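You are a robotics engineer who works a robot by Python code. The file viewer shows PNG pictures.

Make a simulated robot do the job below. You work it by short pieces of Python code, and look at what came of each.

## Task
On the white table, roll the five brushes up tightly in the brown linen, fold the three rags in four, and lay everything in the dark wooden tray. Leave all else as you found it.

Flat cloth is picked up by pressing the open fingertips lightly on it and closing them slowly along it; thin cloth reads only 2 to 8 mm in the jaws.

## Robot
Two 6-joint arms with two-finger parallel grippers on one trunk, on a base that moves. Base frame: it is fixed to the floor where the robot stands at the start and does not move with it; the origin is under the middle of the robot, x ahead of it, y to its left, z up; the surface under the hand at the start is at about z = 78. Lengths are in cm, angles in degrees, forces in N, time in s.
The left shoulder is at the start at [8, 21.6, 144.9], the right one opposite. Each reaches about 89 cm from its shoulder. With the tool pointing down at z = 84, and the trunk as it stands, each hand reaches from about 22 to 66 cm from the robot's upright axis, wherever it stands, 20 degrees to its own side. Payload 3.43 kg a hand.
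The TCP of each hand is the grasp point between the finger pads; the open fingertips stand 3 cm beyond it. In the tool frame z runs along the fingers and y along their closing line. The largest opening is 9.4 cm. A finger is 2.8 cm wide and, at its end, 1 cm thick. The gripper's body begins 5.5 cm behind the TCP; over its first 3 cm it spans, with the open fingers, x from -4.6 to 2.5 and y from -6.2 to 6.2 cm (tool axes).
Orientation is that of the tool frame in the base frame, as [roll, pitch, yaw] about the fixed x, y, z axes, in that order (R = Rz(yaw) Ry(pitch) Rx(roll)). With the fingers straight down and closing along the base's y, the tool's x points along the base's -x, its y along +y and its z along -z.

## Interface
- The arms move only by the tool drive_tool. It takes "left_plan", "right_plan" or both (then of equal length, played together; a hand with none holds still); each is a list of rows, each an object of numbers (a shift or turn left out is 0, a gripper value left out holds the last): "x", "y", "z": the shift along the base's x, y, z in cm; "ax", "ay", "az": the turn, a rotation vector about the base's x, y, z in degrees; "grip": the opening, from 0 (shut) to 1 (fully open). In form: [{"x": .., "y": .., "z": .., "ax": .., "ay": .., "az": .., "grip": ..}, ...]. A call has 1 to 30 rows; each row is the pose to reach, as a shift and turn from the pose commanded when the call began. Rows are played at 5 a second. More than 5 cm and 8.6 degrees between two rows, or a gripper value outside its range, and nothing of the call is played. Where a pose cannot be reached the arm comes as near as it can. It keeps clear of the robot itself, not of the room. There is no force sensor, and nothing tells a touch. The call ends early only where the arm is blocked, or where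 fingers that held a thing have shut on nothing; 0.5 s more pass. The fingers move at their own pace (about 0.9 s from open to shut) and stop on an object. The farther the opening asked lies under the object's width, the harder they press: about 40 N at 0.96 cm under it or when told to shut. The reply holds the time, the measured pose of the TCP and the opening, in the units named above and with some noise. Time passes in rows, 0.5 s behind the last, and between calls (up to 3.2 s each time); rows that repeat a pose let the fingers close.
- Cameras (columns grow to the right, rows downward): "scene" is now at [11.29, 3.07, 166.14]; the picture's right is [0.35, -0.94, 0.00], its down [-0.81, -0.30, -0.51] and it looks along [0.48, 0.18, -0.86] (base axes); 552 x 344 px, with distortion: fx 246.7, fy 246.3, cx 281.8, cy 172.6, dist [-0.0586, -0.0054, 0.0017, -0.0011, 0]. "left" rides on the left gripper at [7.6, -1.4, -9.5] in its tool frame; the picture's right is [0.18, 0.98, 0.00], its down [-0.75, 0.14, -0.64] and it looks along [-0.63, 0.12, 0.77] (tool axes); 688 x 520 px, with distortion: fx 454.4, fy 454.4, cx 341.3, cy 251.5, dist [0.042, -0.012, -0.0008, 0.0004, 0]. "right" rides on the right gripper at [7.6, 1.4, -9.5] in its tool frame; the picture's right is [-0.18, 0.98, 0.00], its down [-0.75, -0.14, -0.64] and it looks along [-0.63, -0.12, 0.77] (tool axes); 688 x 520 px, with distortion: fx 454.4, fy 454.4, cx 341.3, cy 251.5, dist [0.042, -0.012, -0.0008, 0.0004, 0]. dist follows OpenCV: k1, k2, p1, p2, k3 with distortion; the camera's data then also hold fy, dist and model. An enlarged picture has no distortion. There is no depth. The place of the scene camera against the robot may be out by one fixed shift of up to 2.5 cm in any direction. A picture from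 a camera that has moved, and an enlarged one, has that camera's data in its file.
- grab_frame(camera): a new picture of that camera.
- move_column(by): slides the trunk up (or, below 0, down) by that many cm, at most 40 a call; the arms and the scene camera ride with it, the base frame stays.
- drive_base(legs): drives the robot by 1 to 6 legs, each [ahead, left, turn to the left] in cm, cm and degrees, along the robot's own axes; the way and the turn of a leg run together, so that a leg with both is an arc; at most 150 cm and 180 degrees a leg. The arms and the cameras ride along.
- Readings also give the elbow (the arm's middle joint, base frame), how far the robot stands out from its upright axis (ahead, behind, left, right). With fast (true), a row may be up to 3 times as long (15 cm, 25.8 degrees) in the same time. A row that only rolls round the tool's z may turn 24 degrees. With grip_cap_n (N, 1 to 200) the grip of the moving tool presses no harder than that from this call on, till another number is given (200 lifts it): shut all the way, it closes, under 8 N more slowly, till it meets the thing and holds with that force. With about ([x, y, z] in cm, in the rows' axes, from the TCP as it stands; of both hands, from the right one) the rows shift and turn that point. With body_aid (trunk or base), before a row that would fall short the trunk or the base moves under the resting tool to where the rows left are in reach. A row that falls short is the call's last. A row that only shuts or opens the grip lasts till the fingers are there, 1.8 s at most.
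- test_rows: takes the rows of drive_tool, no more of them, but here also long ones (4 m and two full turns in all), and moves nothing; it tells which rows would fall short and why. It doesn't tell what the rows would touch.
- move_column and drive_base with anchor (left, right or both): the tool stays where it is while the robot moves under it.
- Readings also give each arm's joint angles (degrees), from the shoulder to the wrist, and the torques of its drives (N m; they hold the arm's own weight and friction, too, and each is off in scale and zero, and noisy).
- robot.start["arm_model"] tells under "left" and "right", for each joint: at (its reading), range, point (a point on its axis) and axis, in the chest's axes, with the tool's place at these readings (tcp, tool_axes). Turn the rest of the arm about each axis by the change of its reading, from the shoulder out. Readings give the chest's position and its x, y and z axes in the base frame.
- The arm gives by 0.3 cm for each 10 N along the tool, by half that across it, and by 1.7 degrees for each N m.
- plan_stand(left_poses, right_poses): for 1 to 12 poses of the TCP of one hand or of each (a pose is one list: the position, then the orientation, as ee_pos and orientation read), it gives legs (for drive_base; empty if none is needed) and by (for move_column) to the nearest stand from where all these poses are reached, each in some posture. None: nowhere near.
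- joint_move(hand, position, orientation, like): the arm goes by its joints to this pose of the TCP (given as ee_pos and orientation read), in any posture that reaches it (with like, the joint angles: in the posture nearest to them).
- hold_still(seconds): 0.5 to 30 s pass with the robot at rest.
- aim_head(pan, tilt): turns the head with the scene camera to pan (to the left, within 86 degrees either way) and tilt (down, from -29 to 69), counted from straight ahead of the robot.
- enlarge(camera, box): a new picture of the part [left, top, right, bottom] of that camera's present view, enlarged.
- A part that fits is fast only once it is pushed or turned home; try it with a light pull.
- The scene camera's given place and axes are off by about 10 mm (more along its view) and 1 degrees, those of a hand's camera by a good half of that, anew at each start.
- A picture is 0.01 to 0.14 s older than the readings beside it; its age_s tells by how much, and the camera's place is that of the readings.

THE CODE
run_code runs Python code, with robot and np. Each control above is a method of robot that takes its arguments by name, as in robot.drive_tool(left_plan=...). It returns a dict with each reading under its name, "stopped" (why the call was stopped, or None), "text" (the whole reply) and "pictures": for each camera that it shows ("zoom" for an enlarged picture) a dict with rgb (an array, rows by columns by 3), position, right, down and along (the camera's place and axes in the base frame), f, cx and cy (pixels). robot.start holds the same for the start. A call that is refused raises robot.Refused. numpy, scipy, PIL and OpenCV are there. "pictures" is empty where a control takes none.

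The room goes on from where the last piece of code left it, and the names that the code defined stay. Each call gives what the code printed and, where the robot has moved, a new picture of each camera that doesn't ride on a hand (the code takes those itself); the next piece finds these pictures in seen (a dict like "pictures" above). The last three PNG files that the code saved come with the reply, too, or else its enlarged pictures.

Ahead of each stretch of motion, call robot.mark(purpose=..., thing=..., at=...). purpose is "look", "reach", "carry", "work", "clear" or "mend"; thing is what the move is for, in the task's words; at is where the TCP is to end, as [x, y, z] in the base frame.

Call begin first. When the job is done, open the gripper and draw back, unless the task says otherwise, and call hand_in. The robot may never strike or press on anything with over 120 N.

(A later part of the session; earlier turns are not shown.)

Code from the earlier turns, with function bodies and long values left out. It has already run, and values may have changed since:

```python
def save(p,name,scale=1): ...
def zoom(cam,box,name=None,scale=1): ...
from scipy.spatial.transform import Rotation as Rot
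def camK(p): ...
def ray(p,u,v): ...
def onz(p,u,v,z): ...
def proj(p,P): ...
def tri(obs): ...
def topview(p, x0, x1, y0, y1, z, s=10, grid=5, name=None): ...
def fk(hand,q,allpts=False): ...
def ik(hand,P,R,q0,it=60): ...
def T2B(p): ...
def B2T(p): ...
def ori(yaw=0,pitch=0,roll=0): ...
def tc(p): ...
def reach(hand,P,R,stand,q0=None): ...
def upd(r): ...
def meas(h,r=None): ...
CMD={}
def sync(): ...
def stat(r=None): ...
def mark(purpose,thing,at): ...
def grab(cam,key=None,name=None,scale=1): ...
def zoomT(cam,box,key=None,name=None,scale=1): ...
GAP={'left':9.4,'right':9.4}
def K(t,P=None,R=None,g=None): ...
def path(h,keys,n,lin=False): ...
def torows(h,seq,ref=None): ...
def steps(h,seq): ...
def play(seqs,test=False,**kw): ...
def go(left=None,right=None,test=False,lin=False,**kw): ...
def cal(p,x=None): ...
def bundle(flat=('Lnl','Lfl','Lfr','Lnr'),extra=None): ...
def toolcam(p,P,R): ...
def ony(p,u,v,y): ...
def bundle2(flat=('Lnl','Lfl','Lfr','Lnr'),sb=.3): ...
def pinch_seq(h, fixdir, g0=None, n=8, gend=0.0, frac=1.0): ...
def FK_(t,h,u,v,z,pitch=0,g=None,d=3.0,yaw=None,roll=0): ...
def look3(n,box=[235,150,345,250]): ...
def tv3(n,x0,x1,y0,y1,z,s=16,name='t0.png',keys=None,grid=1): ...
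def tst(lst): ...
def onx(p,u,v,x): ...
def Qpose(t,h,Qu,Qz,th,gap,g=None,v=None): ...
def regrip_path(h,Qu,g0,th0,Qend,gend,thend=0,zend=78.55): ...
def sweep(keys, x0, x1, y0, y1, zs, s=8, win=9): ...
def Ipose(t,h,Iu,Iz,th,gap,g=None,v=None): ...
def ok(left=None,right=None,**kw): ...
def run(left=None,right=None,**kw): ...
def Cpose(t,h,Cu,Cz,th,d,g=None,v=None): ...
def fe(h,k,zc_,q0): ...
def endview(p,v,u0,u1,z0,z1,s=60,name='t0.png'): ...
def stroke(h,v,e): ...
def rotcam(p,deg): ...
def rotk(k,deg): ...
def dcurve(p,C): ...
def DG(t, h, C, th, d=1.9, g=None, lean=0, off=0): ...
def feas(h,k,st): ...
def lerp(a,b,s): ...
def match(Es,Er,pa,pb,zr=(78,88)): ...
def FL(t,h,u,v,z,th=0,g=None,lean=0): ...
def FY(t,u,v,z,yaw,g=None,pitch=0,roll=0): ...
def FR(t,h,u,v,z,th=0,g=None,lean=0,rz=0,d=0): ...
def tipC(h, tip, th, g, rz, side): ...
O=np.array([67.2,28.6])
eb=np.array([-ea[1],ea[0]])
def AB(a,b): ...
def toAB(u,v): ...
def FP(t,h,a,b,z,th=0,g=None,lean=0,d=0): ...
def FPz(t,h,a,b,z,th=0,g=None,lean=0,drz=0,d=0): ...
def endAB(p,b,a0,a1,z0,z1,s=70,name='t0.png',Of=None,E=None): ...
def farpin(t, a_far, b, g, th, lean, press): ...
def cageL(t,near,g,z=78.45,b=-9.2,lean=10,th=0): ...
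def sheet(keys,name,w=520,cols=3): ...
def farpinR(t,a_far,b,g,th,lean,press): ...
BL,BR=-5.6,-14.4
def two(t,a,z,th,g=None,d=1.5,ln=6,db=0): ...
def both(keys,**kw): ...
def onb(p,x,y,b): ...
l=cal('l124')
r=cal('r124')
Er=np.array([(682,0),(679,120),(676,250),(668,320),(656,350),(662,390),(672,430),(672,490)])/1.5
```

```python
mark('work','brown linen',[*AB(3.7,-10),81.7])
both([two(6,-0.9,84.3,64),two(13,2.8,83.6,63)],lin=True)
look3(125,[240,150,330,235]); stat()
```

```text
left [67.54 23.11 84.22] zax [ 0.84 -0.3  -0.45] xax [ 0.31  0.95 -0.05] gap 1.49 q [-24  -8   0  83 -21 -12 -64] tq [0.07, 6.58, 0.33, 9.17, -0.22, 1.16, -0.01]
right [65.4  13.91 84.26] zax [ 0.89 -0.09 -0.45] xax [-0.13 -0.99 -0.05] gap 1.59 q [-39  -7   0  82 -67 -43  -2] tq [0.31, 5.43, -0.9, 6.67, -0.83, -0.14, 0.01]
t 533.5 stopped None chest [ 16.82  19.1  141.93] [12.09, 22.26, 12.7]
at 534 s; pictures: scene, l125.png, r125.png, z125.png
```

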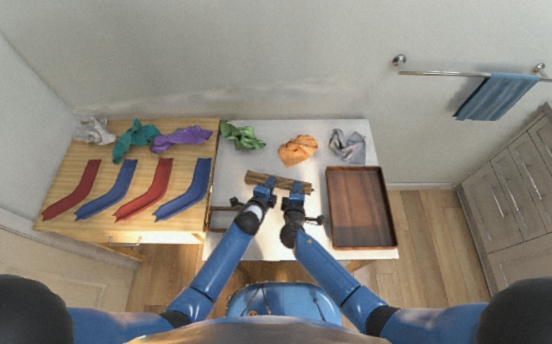

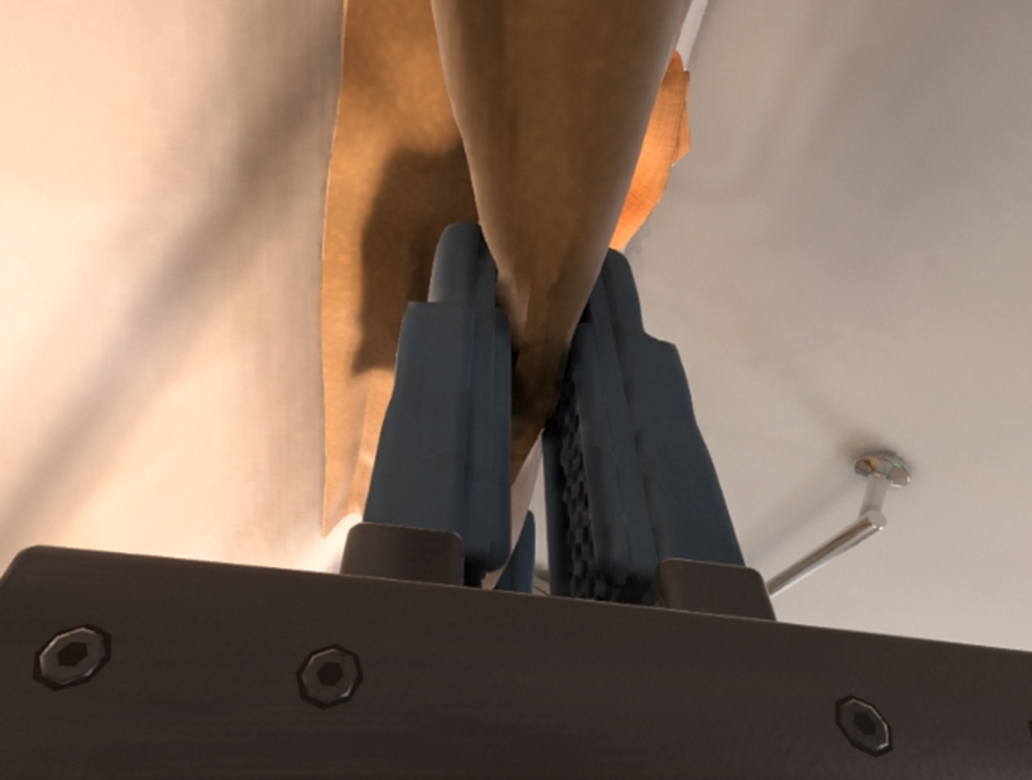

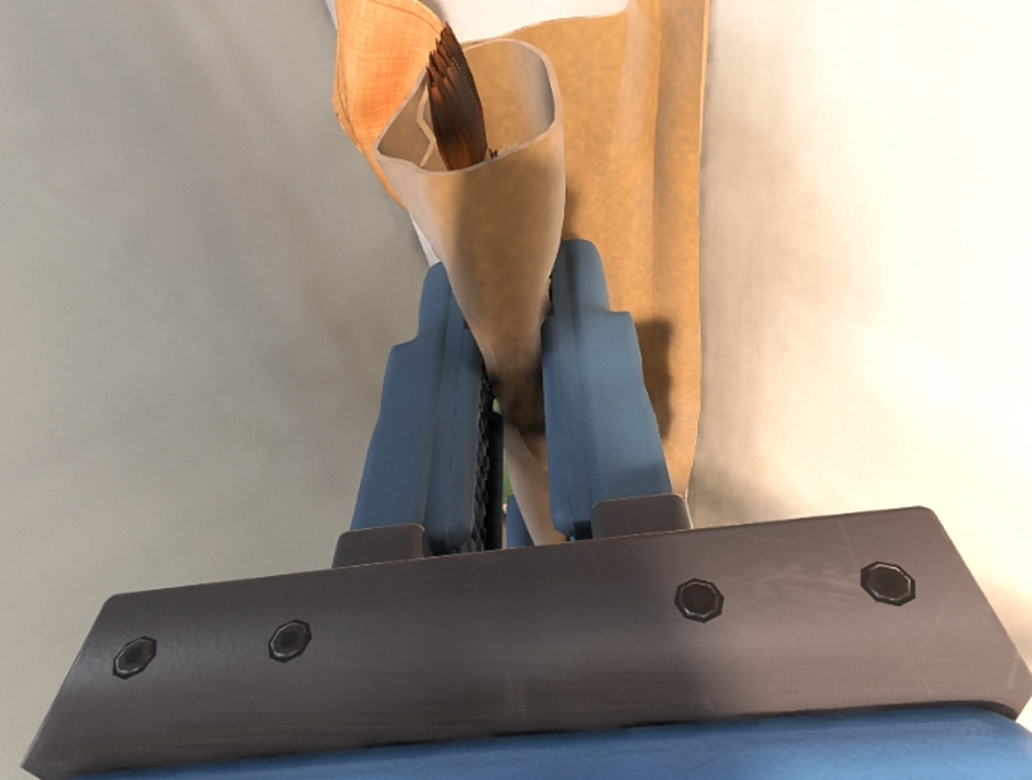

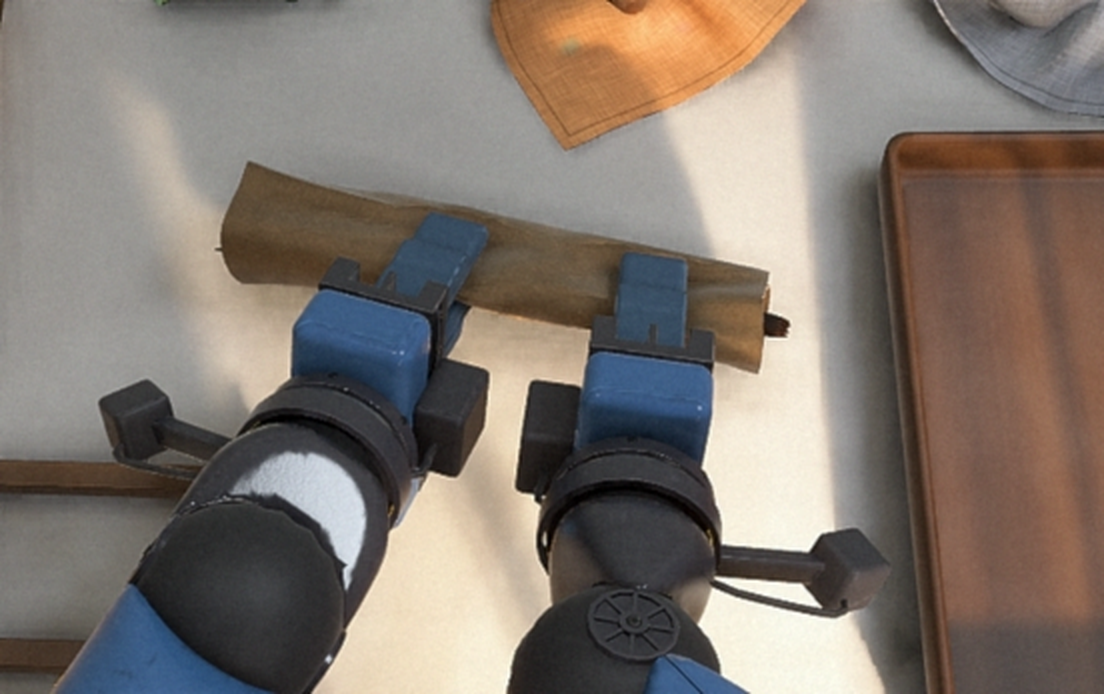

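```python
both([two(5,4.8,82.2,62),two(10,6.3,81.0,62)],lin=True)
look3(126,[240,150,330,235]); stat(); print(CMD['left'][0],CMD['right'][0])
r=cal('r126'); endAB(r,-19.8,1,12,77,85,s=75,name='t0.png')
```

```text
left [70.91 22.33 81.71] zax [ 0.83 -0.29 -0.47] xax [ 0.31  0.95 -0.05] gap 1.49 q [-23  -1   0  71 -23  -9 -62] tq [-0.28, 8.73, 0.43, 8.8, -0.18, 1.39, -0.02]
right [68.82 13.13 81.71] zax [ 0.88 -0.09 -0.47] xax [-0.13 -0.99 -0.05] gap 1.59 q [-34  -2   0  72 -70 -37   0] tq [0.38, 7.07, -0.89, 6.49, -0.64, -0.21, -0.04]
t 536.2 stopped None chest [ 16.81  19.1  141.93] [12.09, 22.26, 12.7]
[70.9  22.35 81.7 ] [68.83 13.15 81.7 ]
at 536 s; pictures: scene, r126.png, z126.png, t0.png
```

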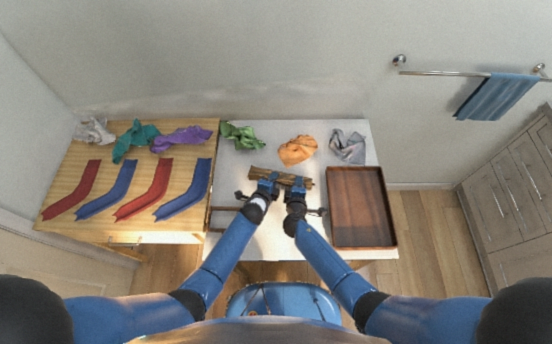

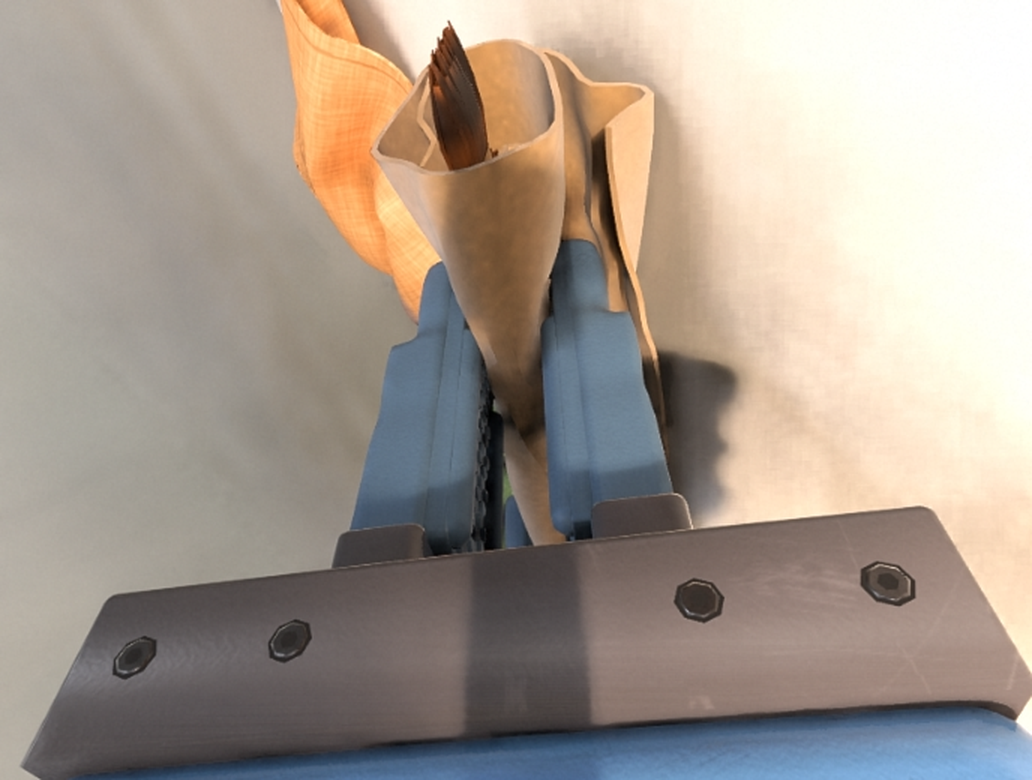

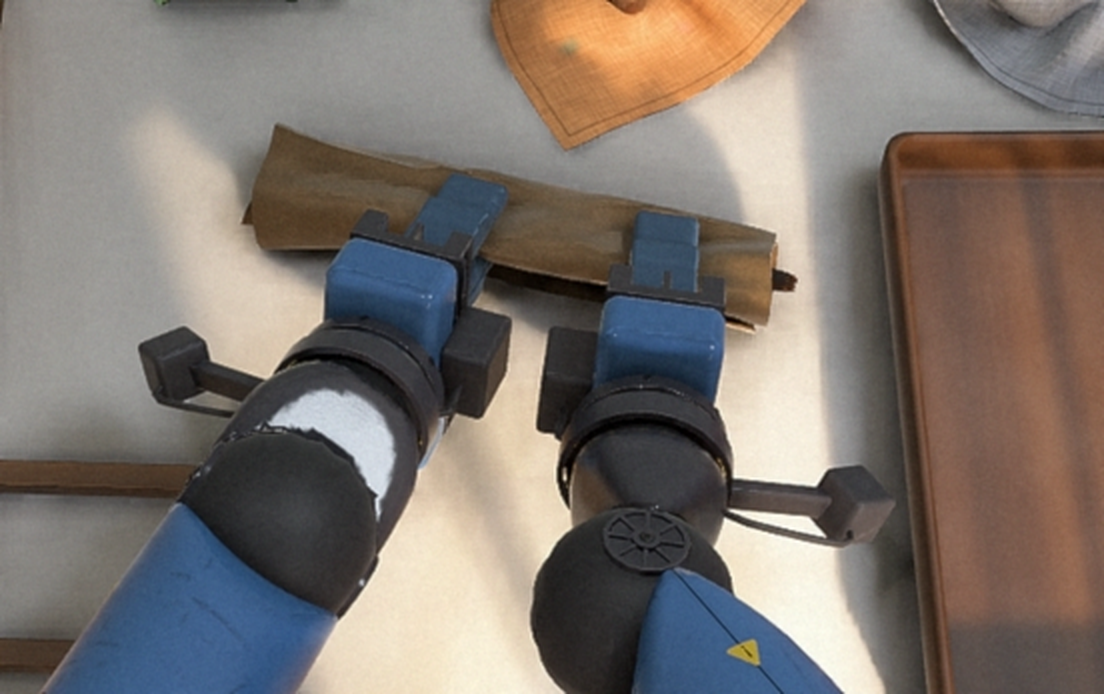

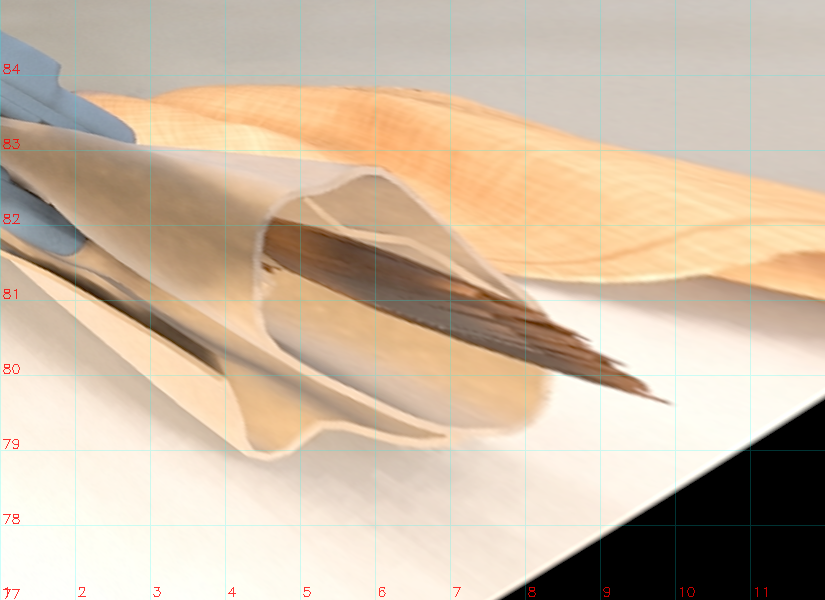

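```python
mark('clear','brown linen',[*AB(-2,-3),86])
GAP['left']=1.5
k1=two(3,6.4,81.6,63)
off=1.5*np.sin(np.radians(6))
L=[k1[0],FP(6,'left',6.4,BL+off,81.6,63,g=2.7,lean=6,d=1.5),FP(11,'left',6.4,BL+off,81.6,63,g=2.7,lean=6,d=-3.2),FP(16,'left',0.5,0.0,88.0,48,g=3.0,lean=6)]
R=[k1[1]]
for k in L[:1]: k['g']=1.5
run(L,R,lin=True,grip_cap_n=9)
look3(127,[240,150,330,235]); stat()
```

```text
left [65.58 29.27 90.  ] zax [ 0.7  -0.27 -0.66] xax [ 0.29  0.95 -0.07] gap 3.0 q [-13 -13   0 106   9 -45 -96] tq [-0.64, 5.05, 0.41, 9.67, 0.08, 1.09, 0.04]
right [68.88 13.12 82.23] zax [ 0.89 -0.09 -0.45] xax [-0.13 -0.99 -0.05] gap 1.59 q [-34  -2   0  72 -71 -38   0] tq [0.36, 7.36, -0.85, 6.67, -0.73, 0.01, 0.01]
t 541.0 stopped None chest [ 16.79  19.11 141.93] [12.09, 22.26, 12.7]
at 541 s; pictures: scene, l127.png, r127.png, z127.png
```

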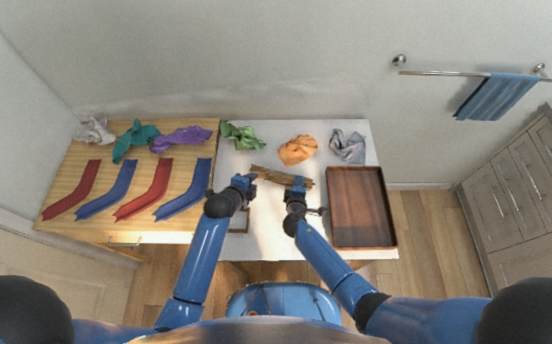

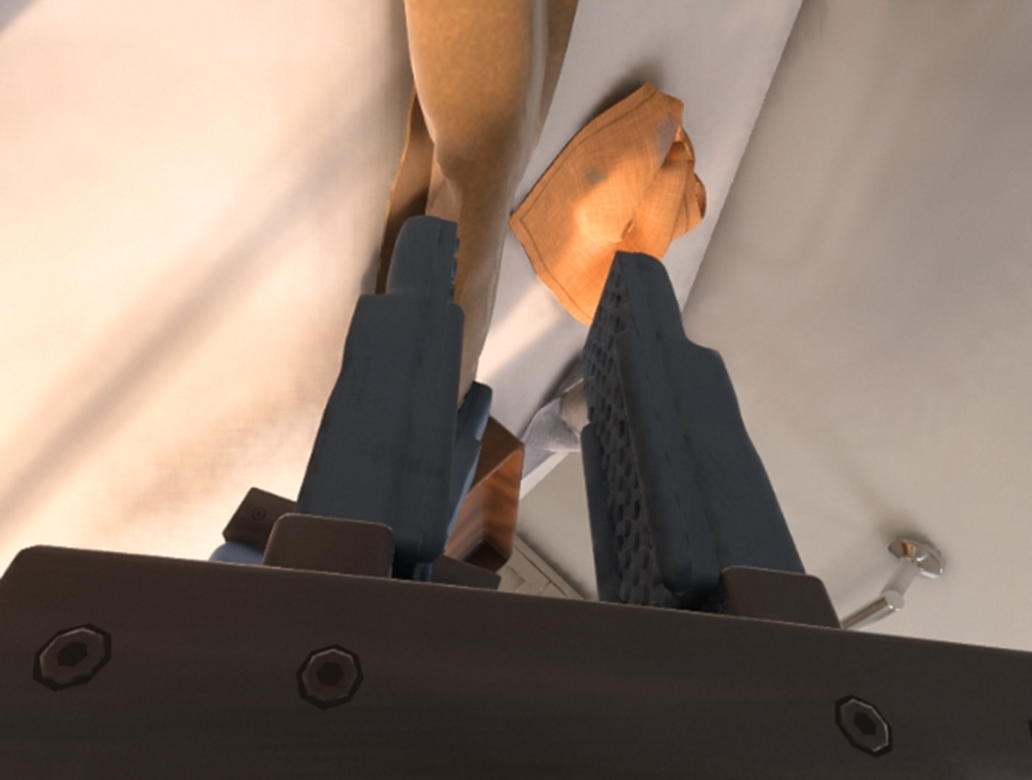

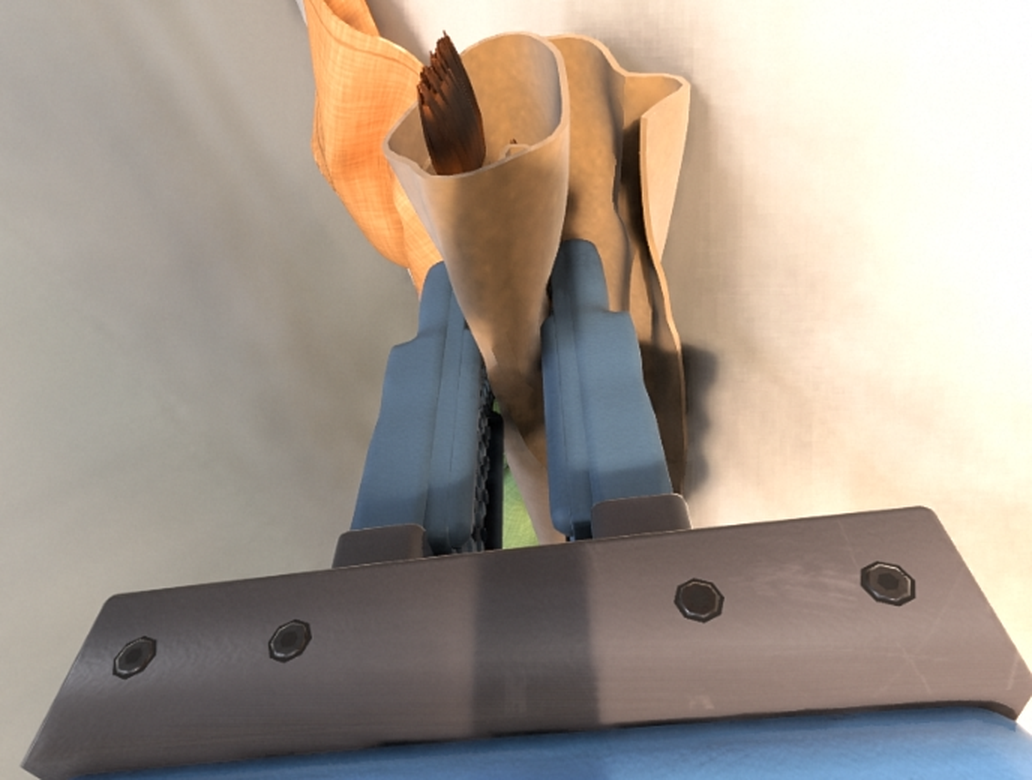

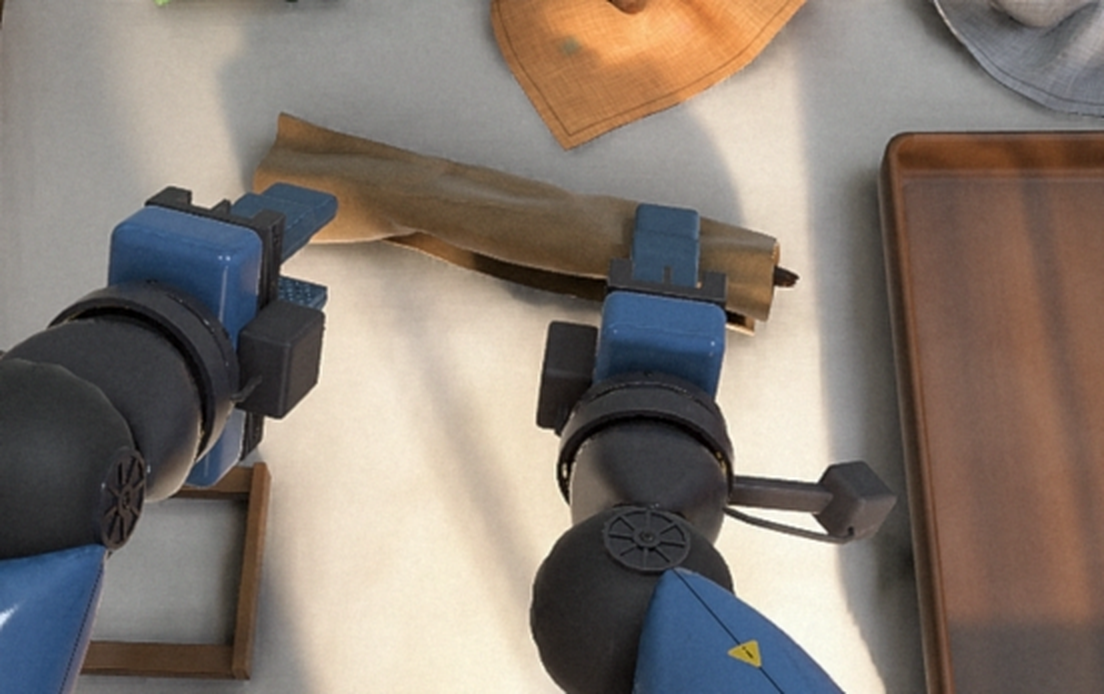

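```python
mark('carry','brown linen',[*AB(5,-14.4),85])
offR=-1.5*np.sin(np.radians(6))
R=[FP(10,'right',6.0,BR+offR,84.6,77,lean=6,d=1.5)]
run(None,R,lin=True)
look3(128,[240,150,330,235]); stat()
```

```text
left [65.57 29.25 89.96] zax [ 0.7  -0.27 -0.66] xax [ 0.29  0.95 -0.07] gap 3.0 q [-13 -13   0 106   9 -45 -96] tq [-0.23, 5.23, 0.39, 9.47, 0.15, 1.15, -0.02]
right [68.38 13.27 84.92] zax [ 0.97 -0.11 -0.22] xax [-0.12 -0.99 -0.02] gap 1.59 q [-37  -2   0  69 -96 -43  22] tq [-0.01, 7.27, -0.86, 6.62, -0.91, -0.61, 0.01]
t 543.4 stopped None chest [ 16.81  19.12 141.93] [12.09, 22.26, 12.7]
at 544 s; pictures: scene, l128.png, r128.png, z128.png
```

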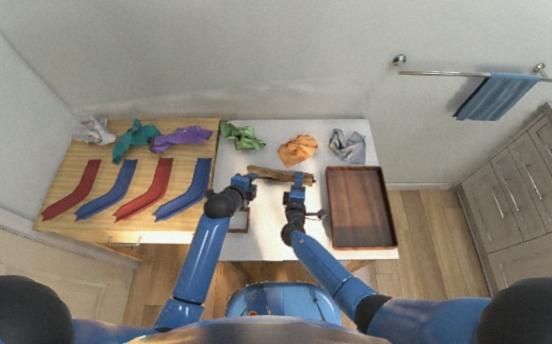

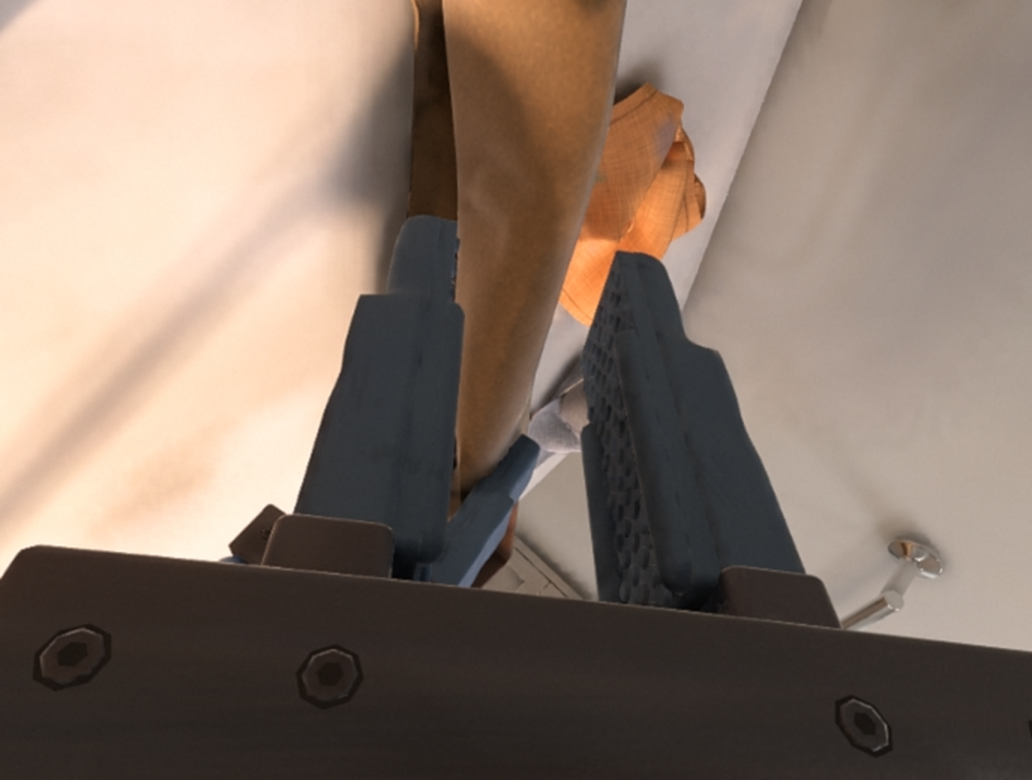

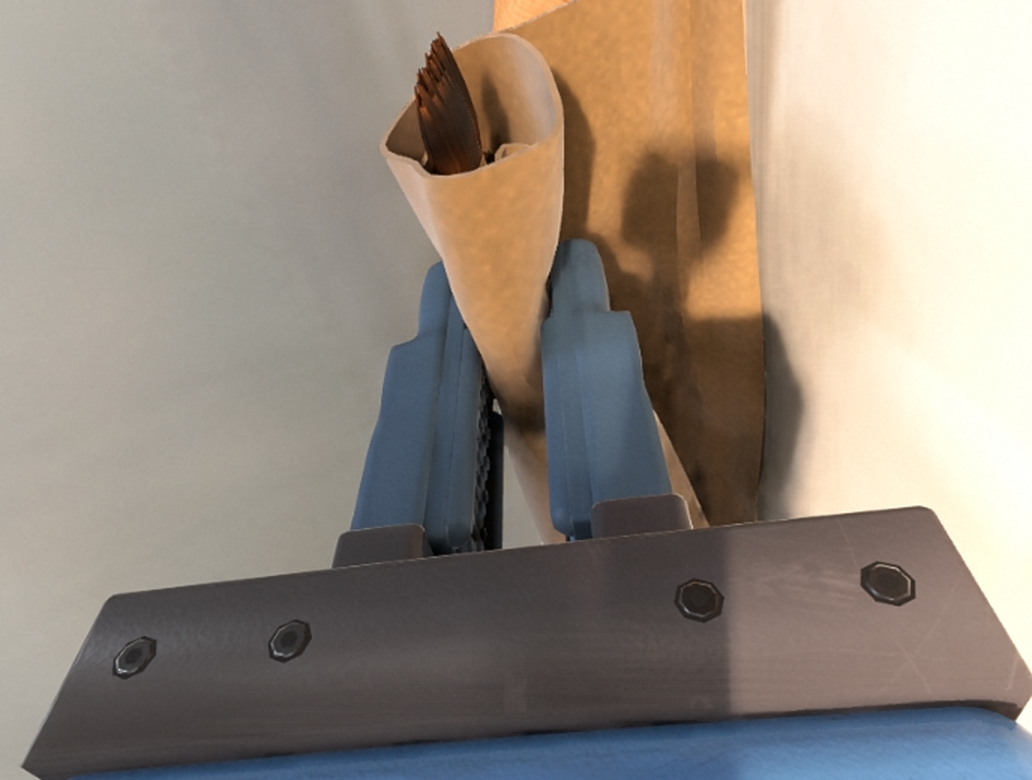

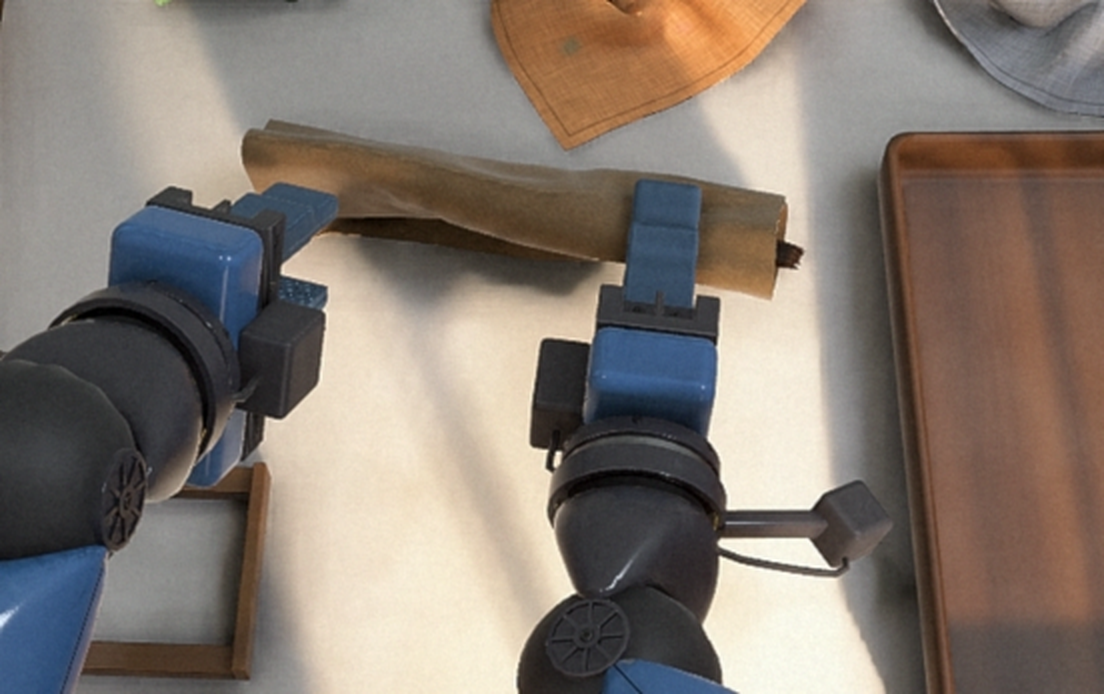

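```python
mark('clear','brown linen',[*AB(2,10),90])
L=[FP(9,'left',3.0,9.0,87.5,15,g=4.0,lean=22)]
run(L,None)
look3(129,[240,150,330,235]); stat()
```

```text
left [71.7  37.96 90.16] zax [ 0.15 -0.42 -0.89] xax [ 0.3   0.88 -0.37] gap 3.89 q [   8   14    0   84   26  -92 -111] tq [-0.48, 12.22, 0.45, 8.7, 0.54, 0.11, -0.01]
right [68.43 13.28 84.91] zax [ 0.97 -0.11 -0.22] xax [-0.12 -0.99 -0.02] gap 1.59 q [-37  -2   0  69 -96 -43  22] tq [0.44, 7.33, -0.86, 6.31, -0.89, -0.51, 0.07]
t 545.7 stopped None chest [ 16.86  19.12 141.93] [12.09, 22.26, 12.7]
at 546 s; pictures: scene, l129.png, r129.png, z129.png
```

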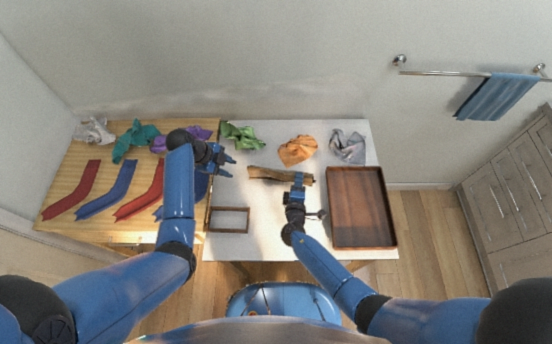

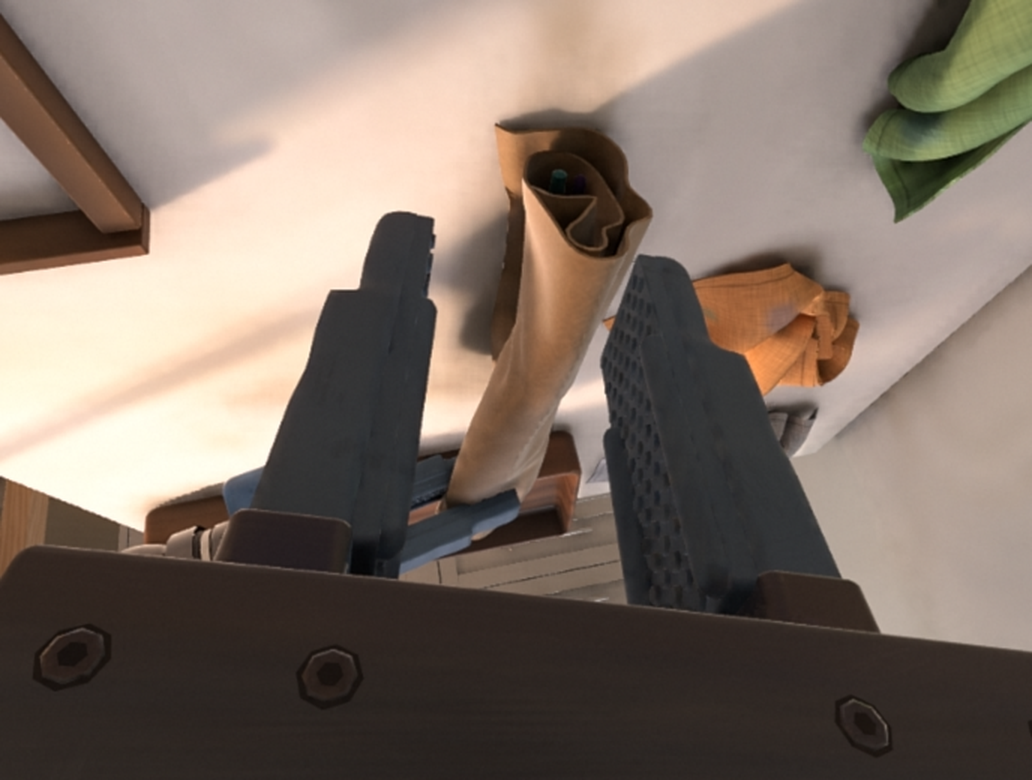

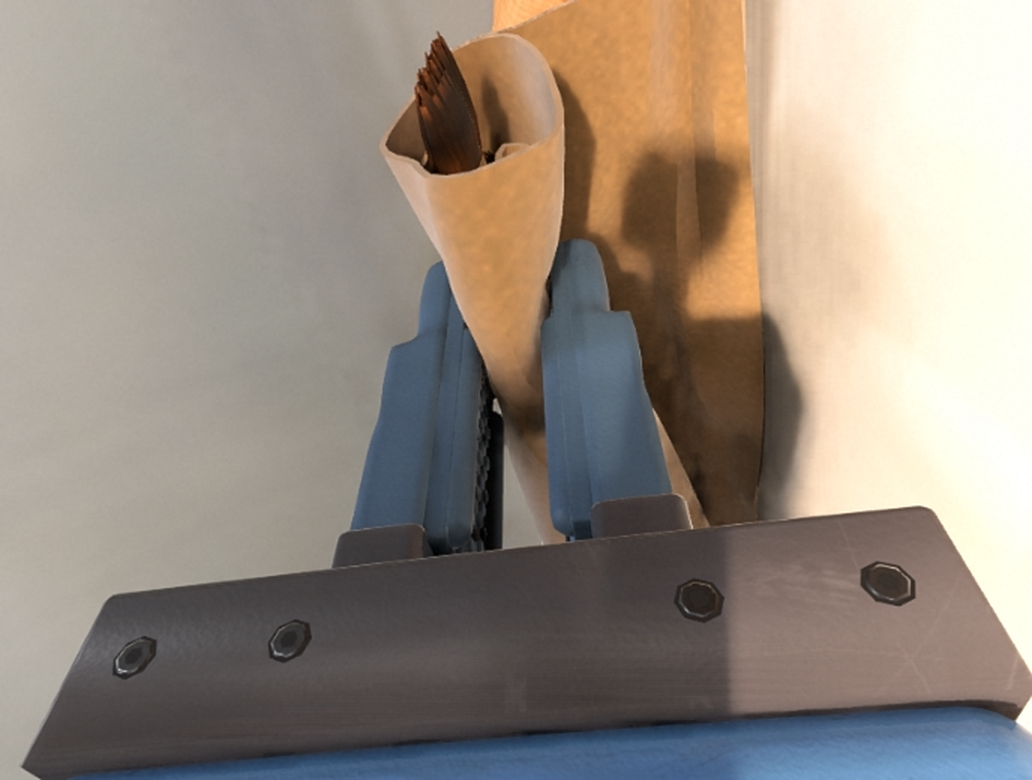

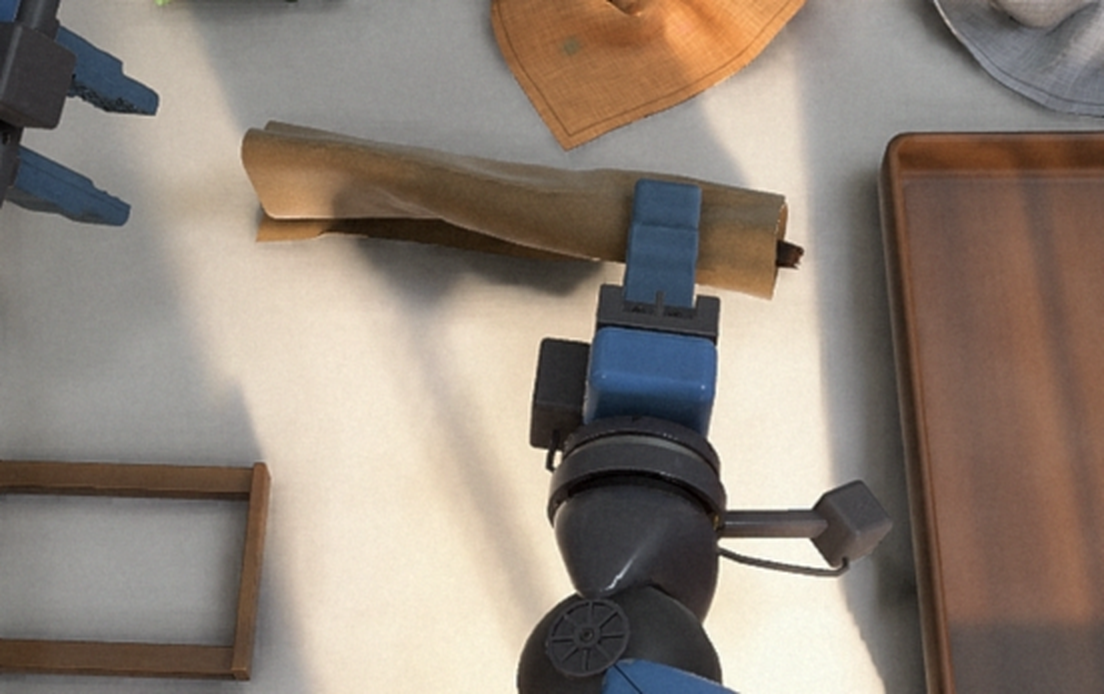

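```python
stat()
```

```text
left [71.7  37.96 90.16] zax [ 0.15 -0.42 -0.89] xax [ 0.3   0.88 -0.37] gap 3.89 q [   8   14    0   84   26  -92 -111] tq [-0.48, 12.22, 0.45, 8.7, 0.54, 0.11, -0.01]
right [68.43 13.28 84.91] zax [ 0.97 -0.11 -0.22] xax [-0.12 -0.99 -0.02] gap 1.59 q [-37  -2   0  69 -96 -43  22] tq [0.44, 7.33, -0.86, 6.31, -0.89, -0.51, 0.07]
t 545.7 stopped None chest [ 16.86  19.12 141.93] [12.09, 22.26, 12.7]
at 546 s; pictures: none, as the robot has not moved
```

```python
look3(130,[190,105,410,270])
```

```text
at 546 s; pictures: l130.png, r130.png, z130.png
```

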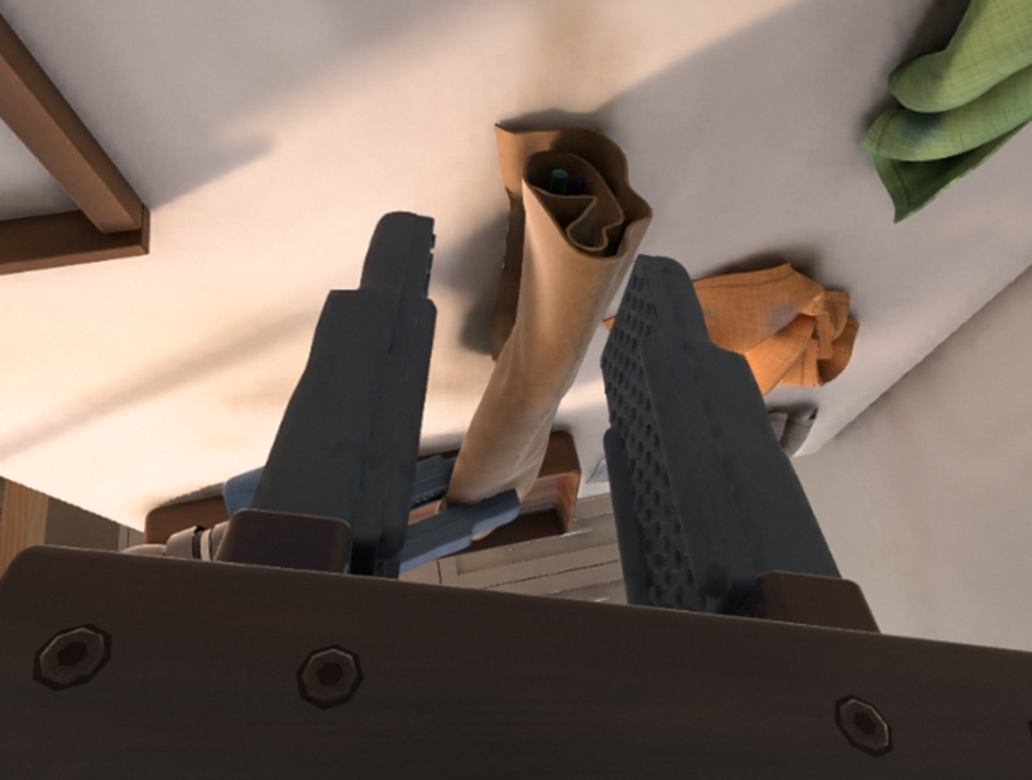

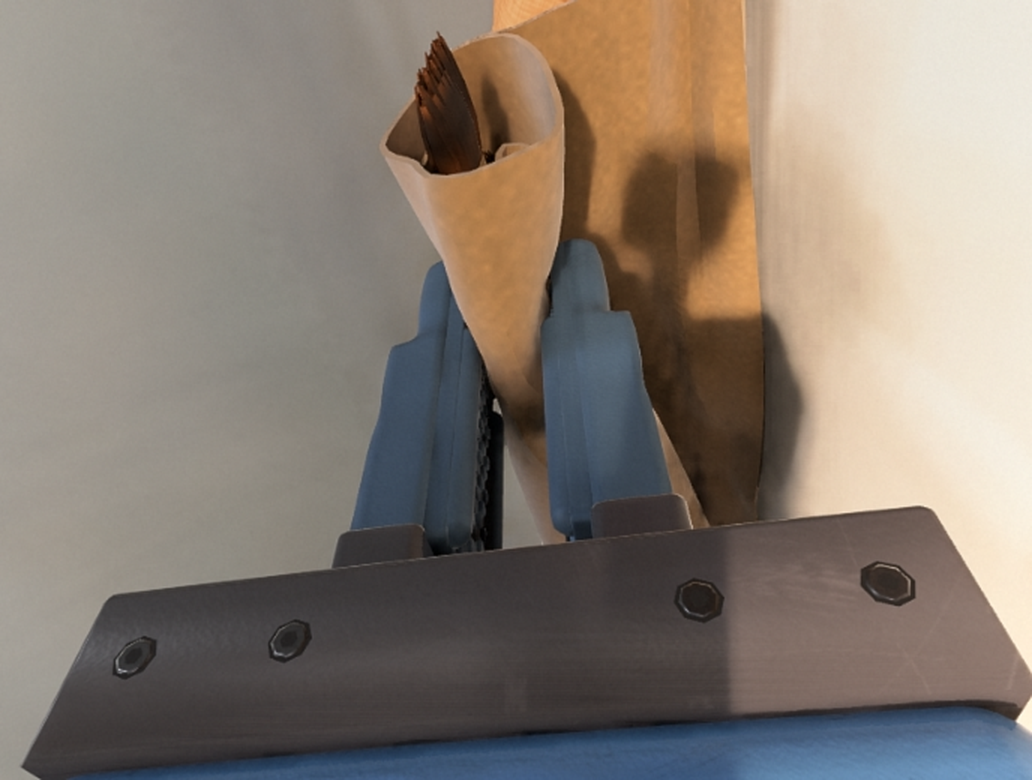

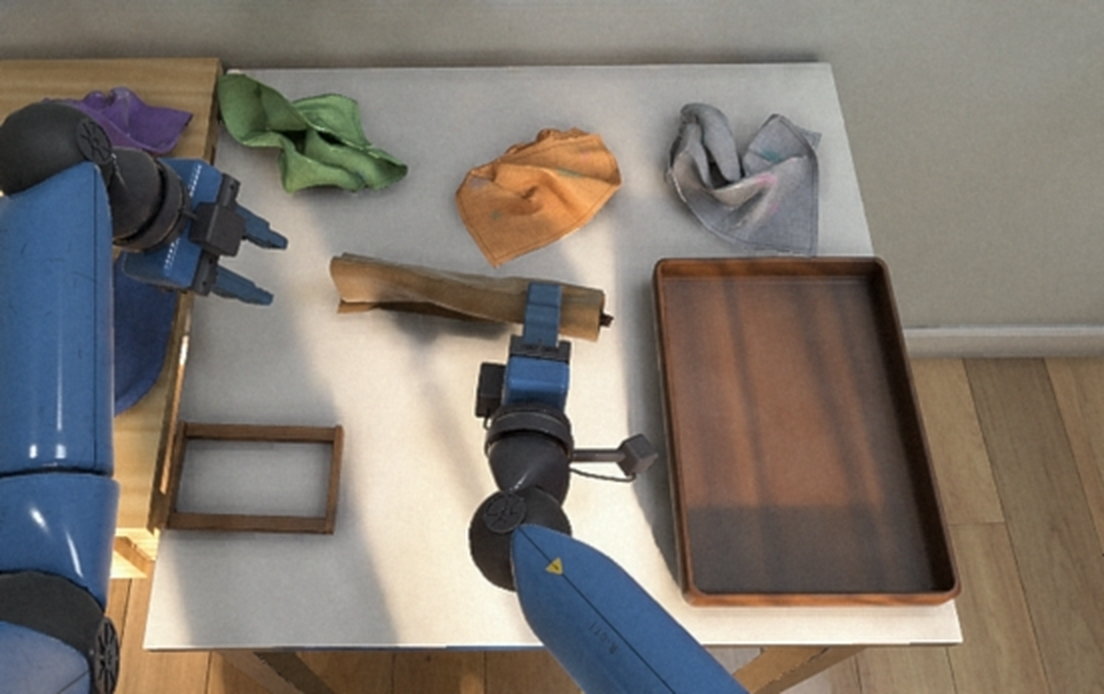

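```python
def FT(t,h,u,v,z,th=0,g=None,lean=0,rz=0,d=0,tilt=0):
    k=DG(t,h,[0,0,0],th,d=d,g=g,lean=lean)
    M=(Rot.from_euler('z',rz,degrees=True)*Rot.from_euler('x',tilt,degrees=True)).as_matrix()
    return K(t,np.array([u,v,z],float)+M@k['P'],M@k['R'],g)
print(AB(6.0,BR-0.157), CMD['right'][0], GAP)
u0,v0=AB(6.0,BR-0.157)
for k in [FT(0,'right',u0,v0,84.6,77,lean=6,rz=-12.7,d=1.5),FT(0,'right',66,11,89.5,77,lean=6,rz=-20,d=1.5,tilt=14),FT(0,'right',59,2,90,77,lean=6,rz=-55,d=1.5,tilt=14),FT(0,'right',55.7,-8,89,77,lean=6,rz=-90,d=1.5,tilt=14),FT(0,'right',55.7,-9,84.5,70,lean=6,rz=-90,d=1.5,tilt=12),FT(0,'right',55.7,-15.5,81.8,60,lean=6,rz=-90,d=1.5,tilt=8),FT(0,'right',55.7,-15.5,81.8,45,lean=6,rz=-90,d=1.5,tilt=0)]:
    q,e=feas('right',k,(16.8,19.1,141.9)); print(k['P'],np.round(q),e)
keys=[FT(8,'right',66,11,89.5,77,lean=6,rz=-20,d=1.5,tilt=14),FT(16,'right',59,2,90,77,lean=6,rz=-55,d=1.5,tilt=14),FT(22,'right',55.7,-8,89,77,lean=6,rz=-90,d=1.5,tilt=14),FT(25,'right',55.7,-9,84.5,70,lean=6,rz=-90,d=1.5,tilt=12),FT(30,'right',55.7,-15.5,81.8,55,lean=6,rz=-90,d=1.5,tilt=8)]
r=go(None,keys,test=True)
print(robot.start['arm_model']['right'])
```

```text
[69.85 13.08] [68.4  13.25 84.94] {'left': np.float64(4.0), 'right': np.float64(0.0)}
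[68.4  13.25 84.94] [-37.  -2.   0.  69. -96. -43.  22.] 5.955864036446271e-05
[64.55 11.28 89.79] [-41. -11.   0.  85. -88. -51.  26.] 4.0553735278682805e-05
[57.98  3.06 90.29] [-46.  -9.   0.  85. -79. -89.  30.] 0.0007454967156991809
[55.47 -6.55 89.29] [ -30.   -2.    0.   76.  -73. -106.   36.] 0.00019117769899902414
[55.44 -7.6  84.97] [-27.  -3.   0.  73. -67. -99.  39.] 0.0005205979979693128
[ 55.44 -14.21  82.52] [-12.  -8.   0.  80. -62. -82.  29.] 0.0007693265077516377
[ 55.54 -14.45  82.85] [ -5.  -9.   0.  91. -46. -82.   9.] 0.0003214619775101611
{'right': (np.float64(2.05), np.float64(5.83))}
every row is in reach
{'at': [-28.6, 27.08, 0.0, 79.43, 0.02, -106.55, 28.61], 'range': [[-107.0, 107.0], [-66.0, 124.0], [0.0, 0.0], [2.0, 147.0], [-164.0, 164.0], [-115.0, 115.0], [-172.0, 172.0]], 'point': [[7.97, -21.58, 10.21], [7.97, -21.58, 0.02], [12.32, -19.21, -9.66], [25.36, -12.1, -30.56], [34.84, -6.93, -31.22], [53.01, 2.98, -25.08], [53.01, 2.98, -32.08]], 'axis': [[0.0002, 0.0001, -1.0], [0.4787, -0.878, 0.0], [0.0, 0.0, 0.0], [0.4787, -0.878, 0.0], [0.8417, 0.4589, 0.2844], [0.4788, -0.8779, -0.0002], [-0.0004, 0.0, -1.0]], 'slides': [False, False, False, False, False, False, False], 'tcp': [53.0, 2.98, -45.58], 'tool_axes': [[-1.0, 0.0, 0.0004], [0.0, 1.0, 0.0], [-0.0004, 0.0, -1.0]]}
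at 546 s; pictures: scene
```

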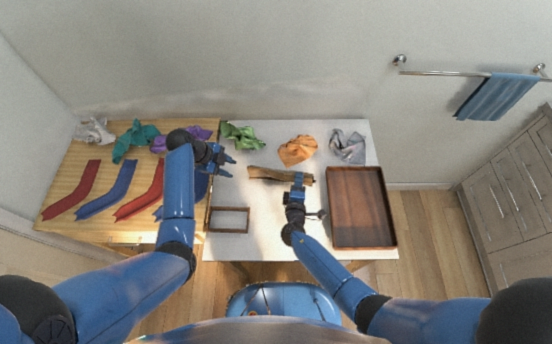

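```python
mark('carry','roll of brushes in the linen',(55.5,-14.3,82.6))
keys=[FT(6,'right',69.2,12.7,86.2,77,lean=6,rz=-13.5,d=1.5,tilt=9),FT(14,'right',66,11,89.5,77,lean=6,rz=-20,d=1.5,tilt=15)]
run(None,keys,grip_cap_n=9); stat()
look3(131,[220,135,350,250])
```

```text
left [71.67 37.94 90.19] zax [ 0.15 -0.42 -0.89] xax [ 0.3   0.88 -0.36] gap 3.89 q [   8   14    0   84   26  -92 -111] tq [-0.35, 12.36, 0.29, 8.43, 0.52, 0.2, 0.02]
right [64.59 11.23 89.77] zax [ 0.96 -0.18 -0.19] xax [-0.23 -0.93 -0.28] gap 1.57 q [-41 -11   0  85 -88 -51  27] tq [-0.06, 4.94, -0.83, 6.53, -1.13, -0.36, 0.1]
t 548.7 stopped None chest [ 16.8   19.11 141.93] [12.09, 22.26, 12.7]
at 550 s; pictures: scene, l131.png, r131.png, z131.png
```

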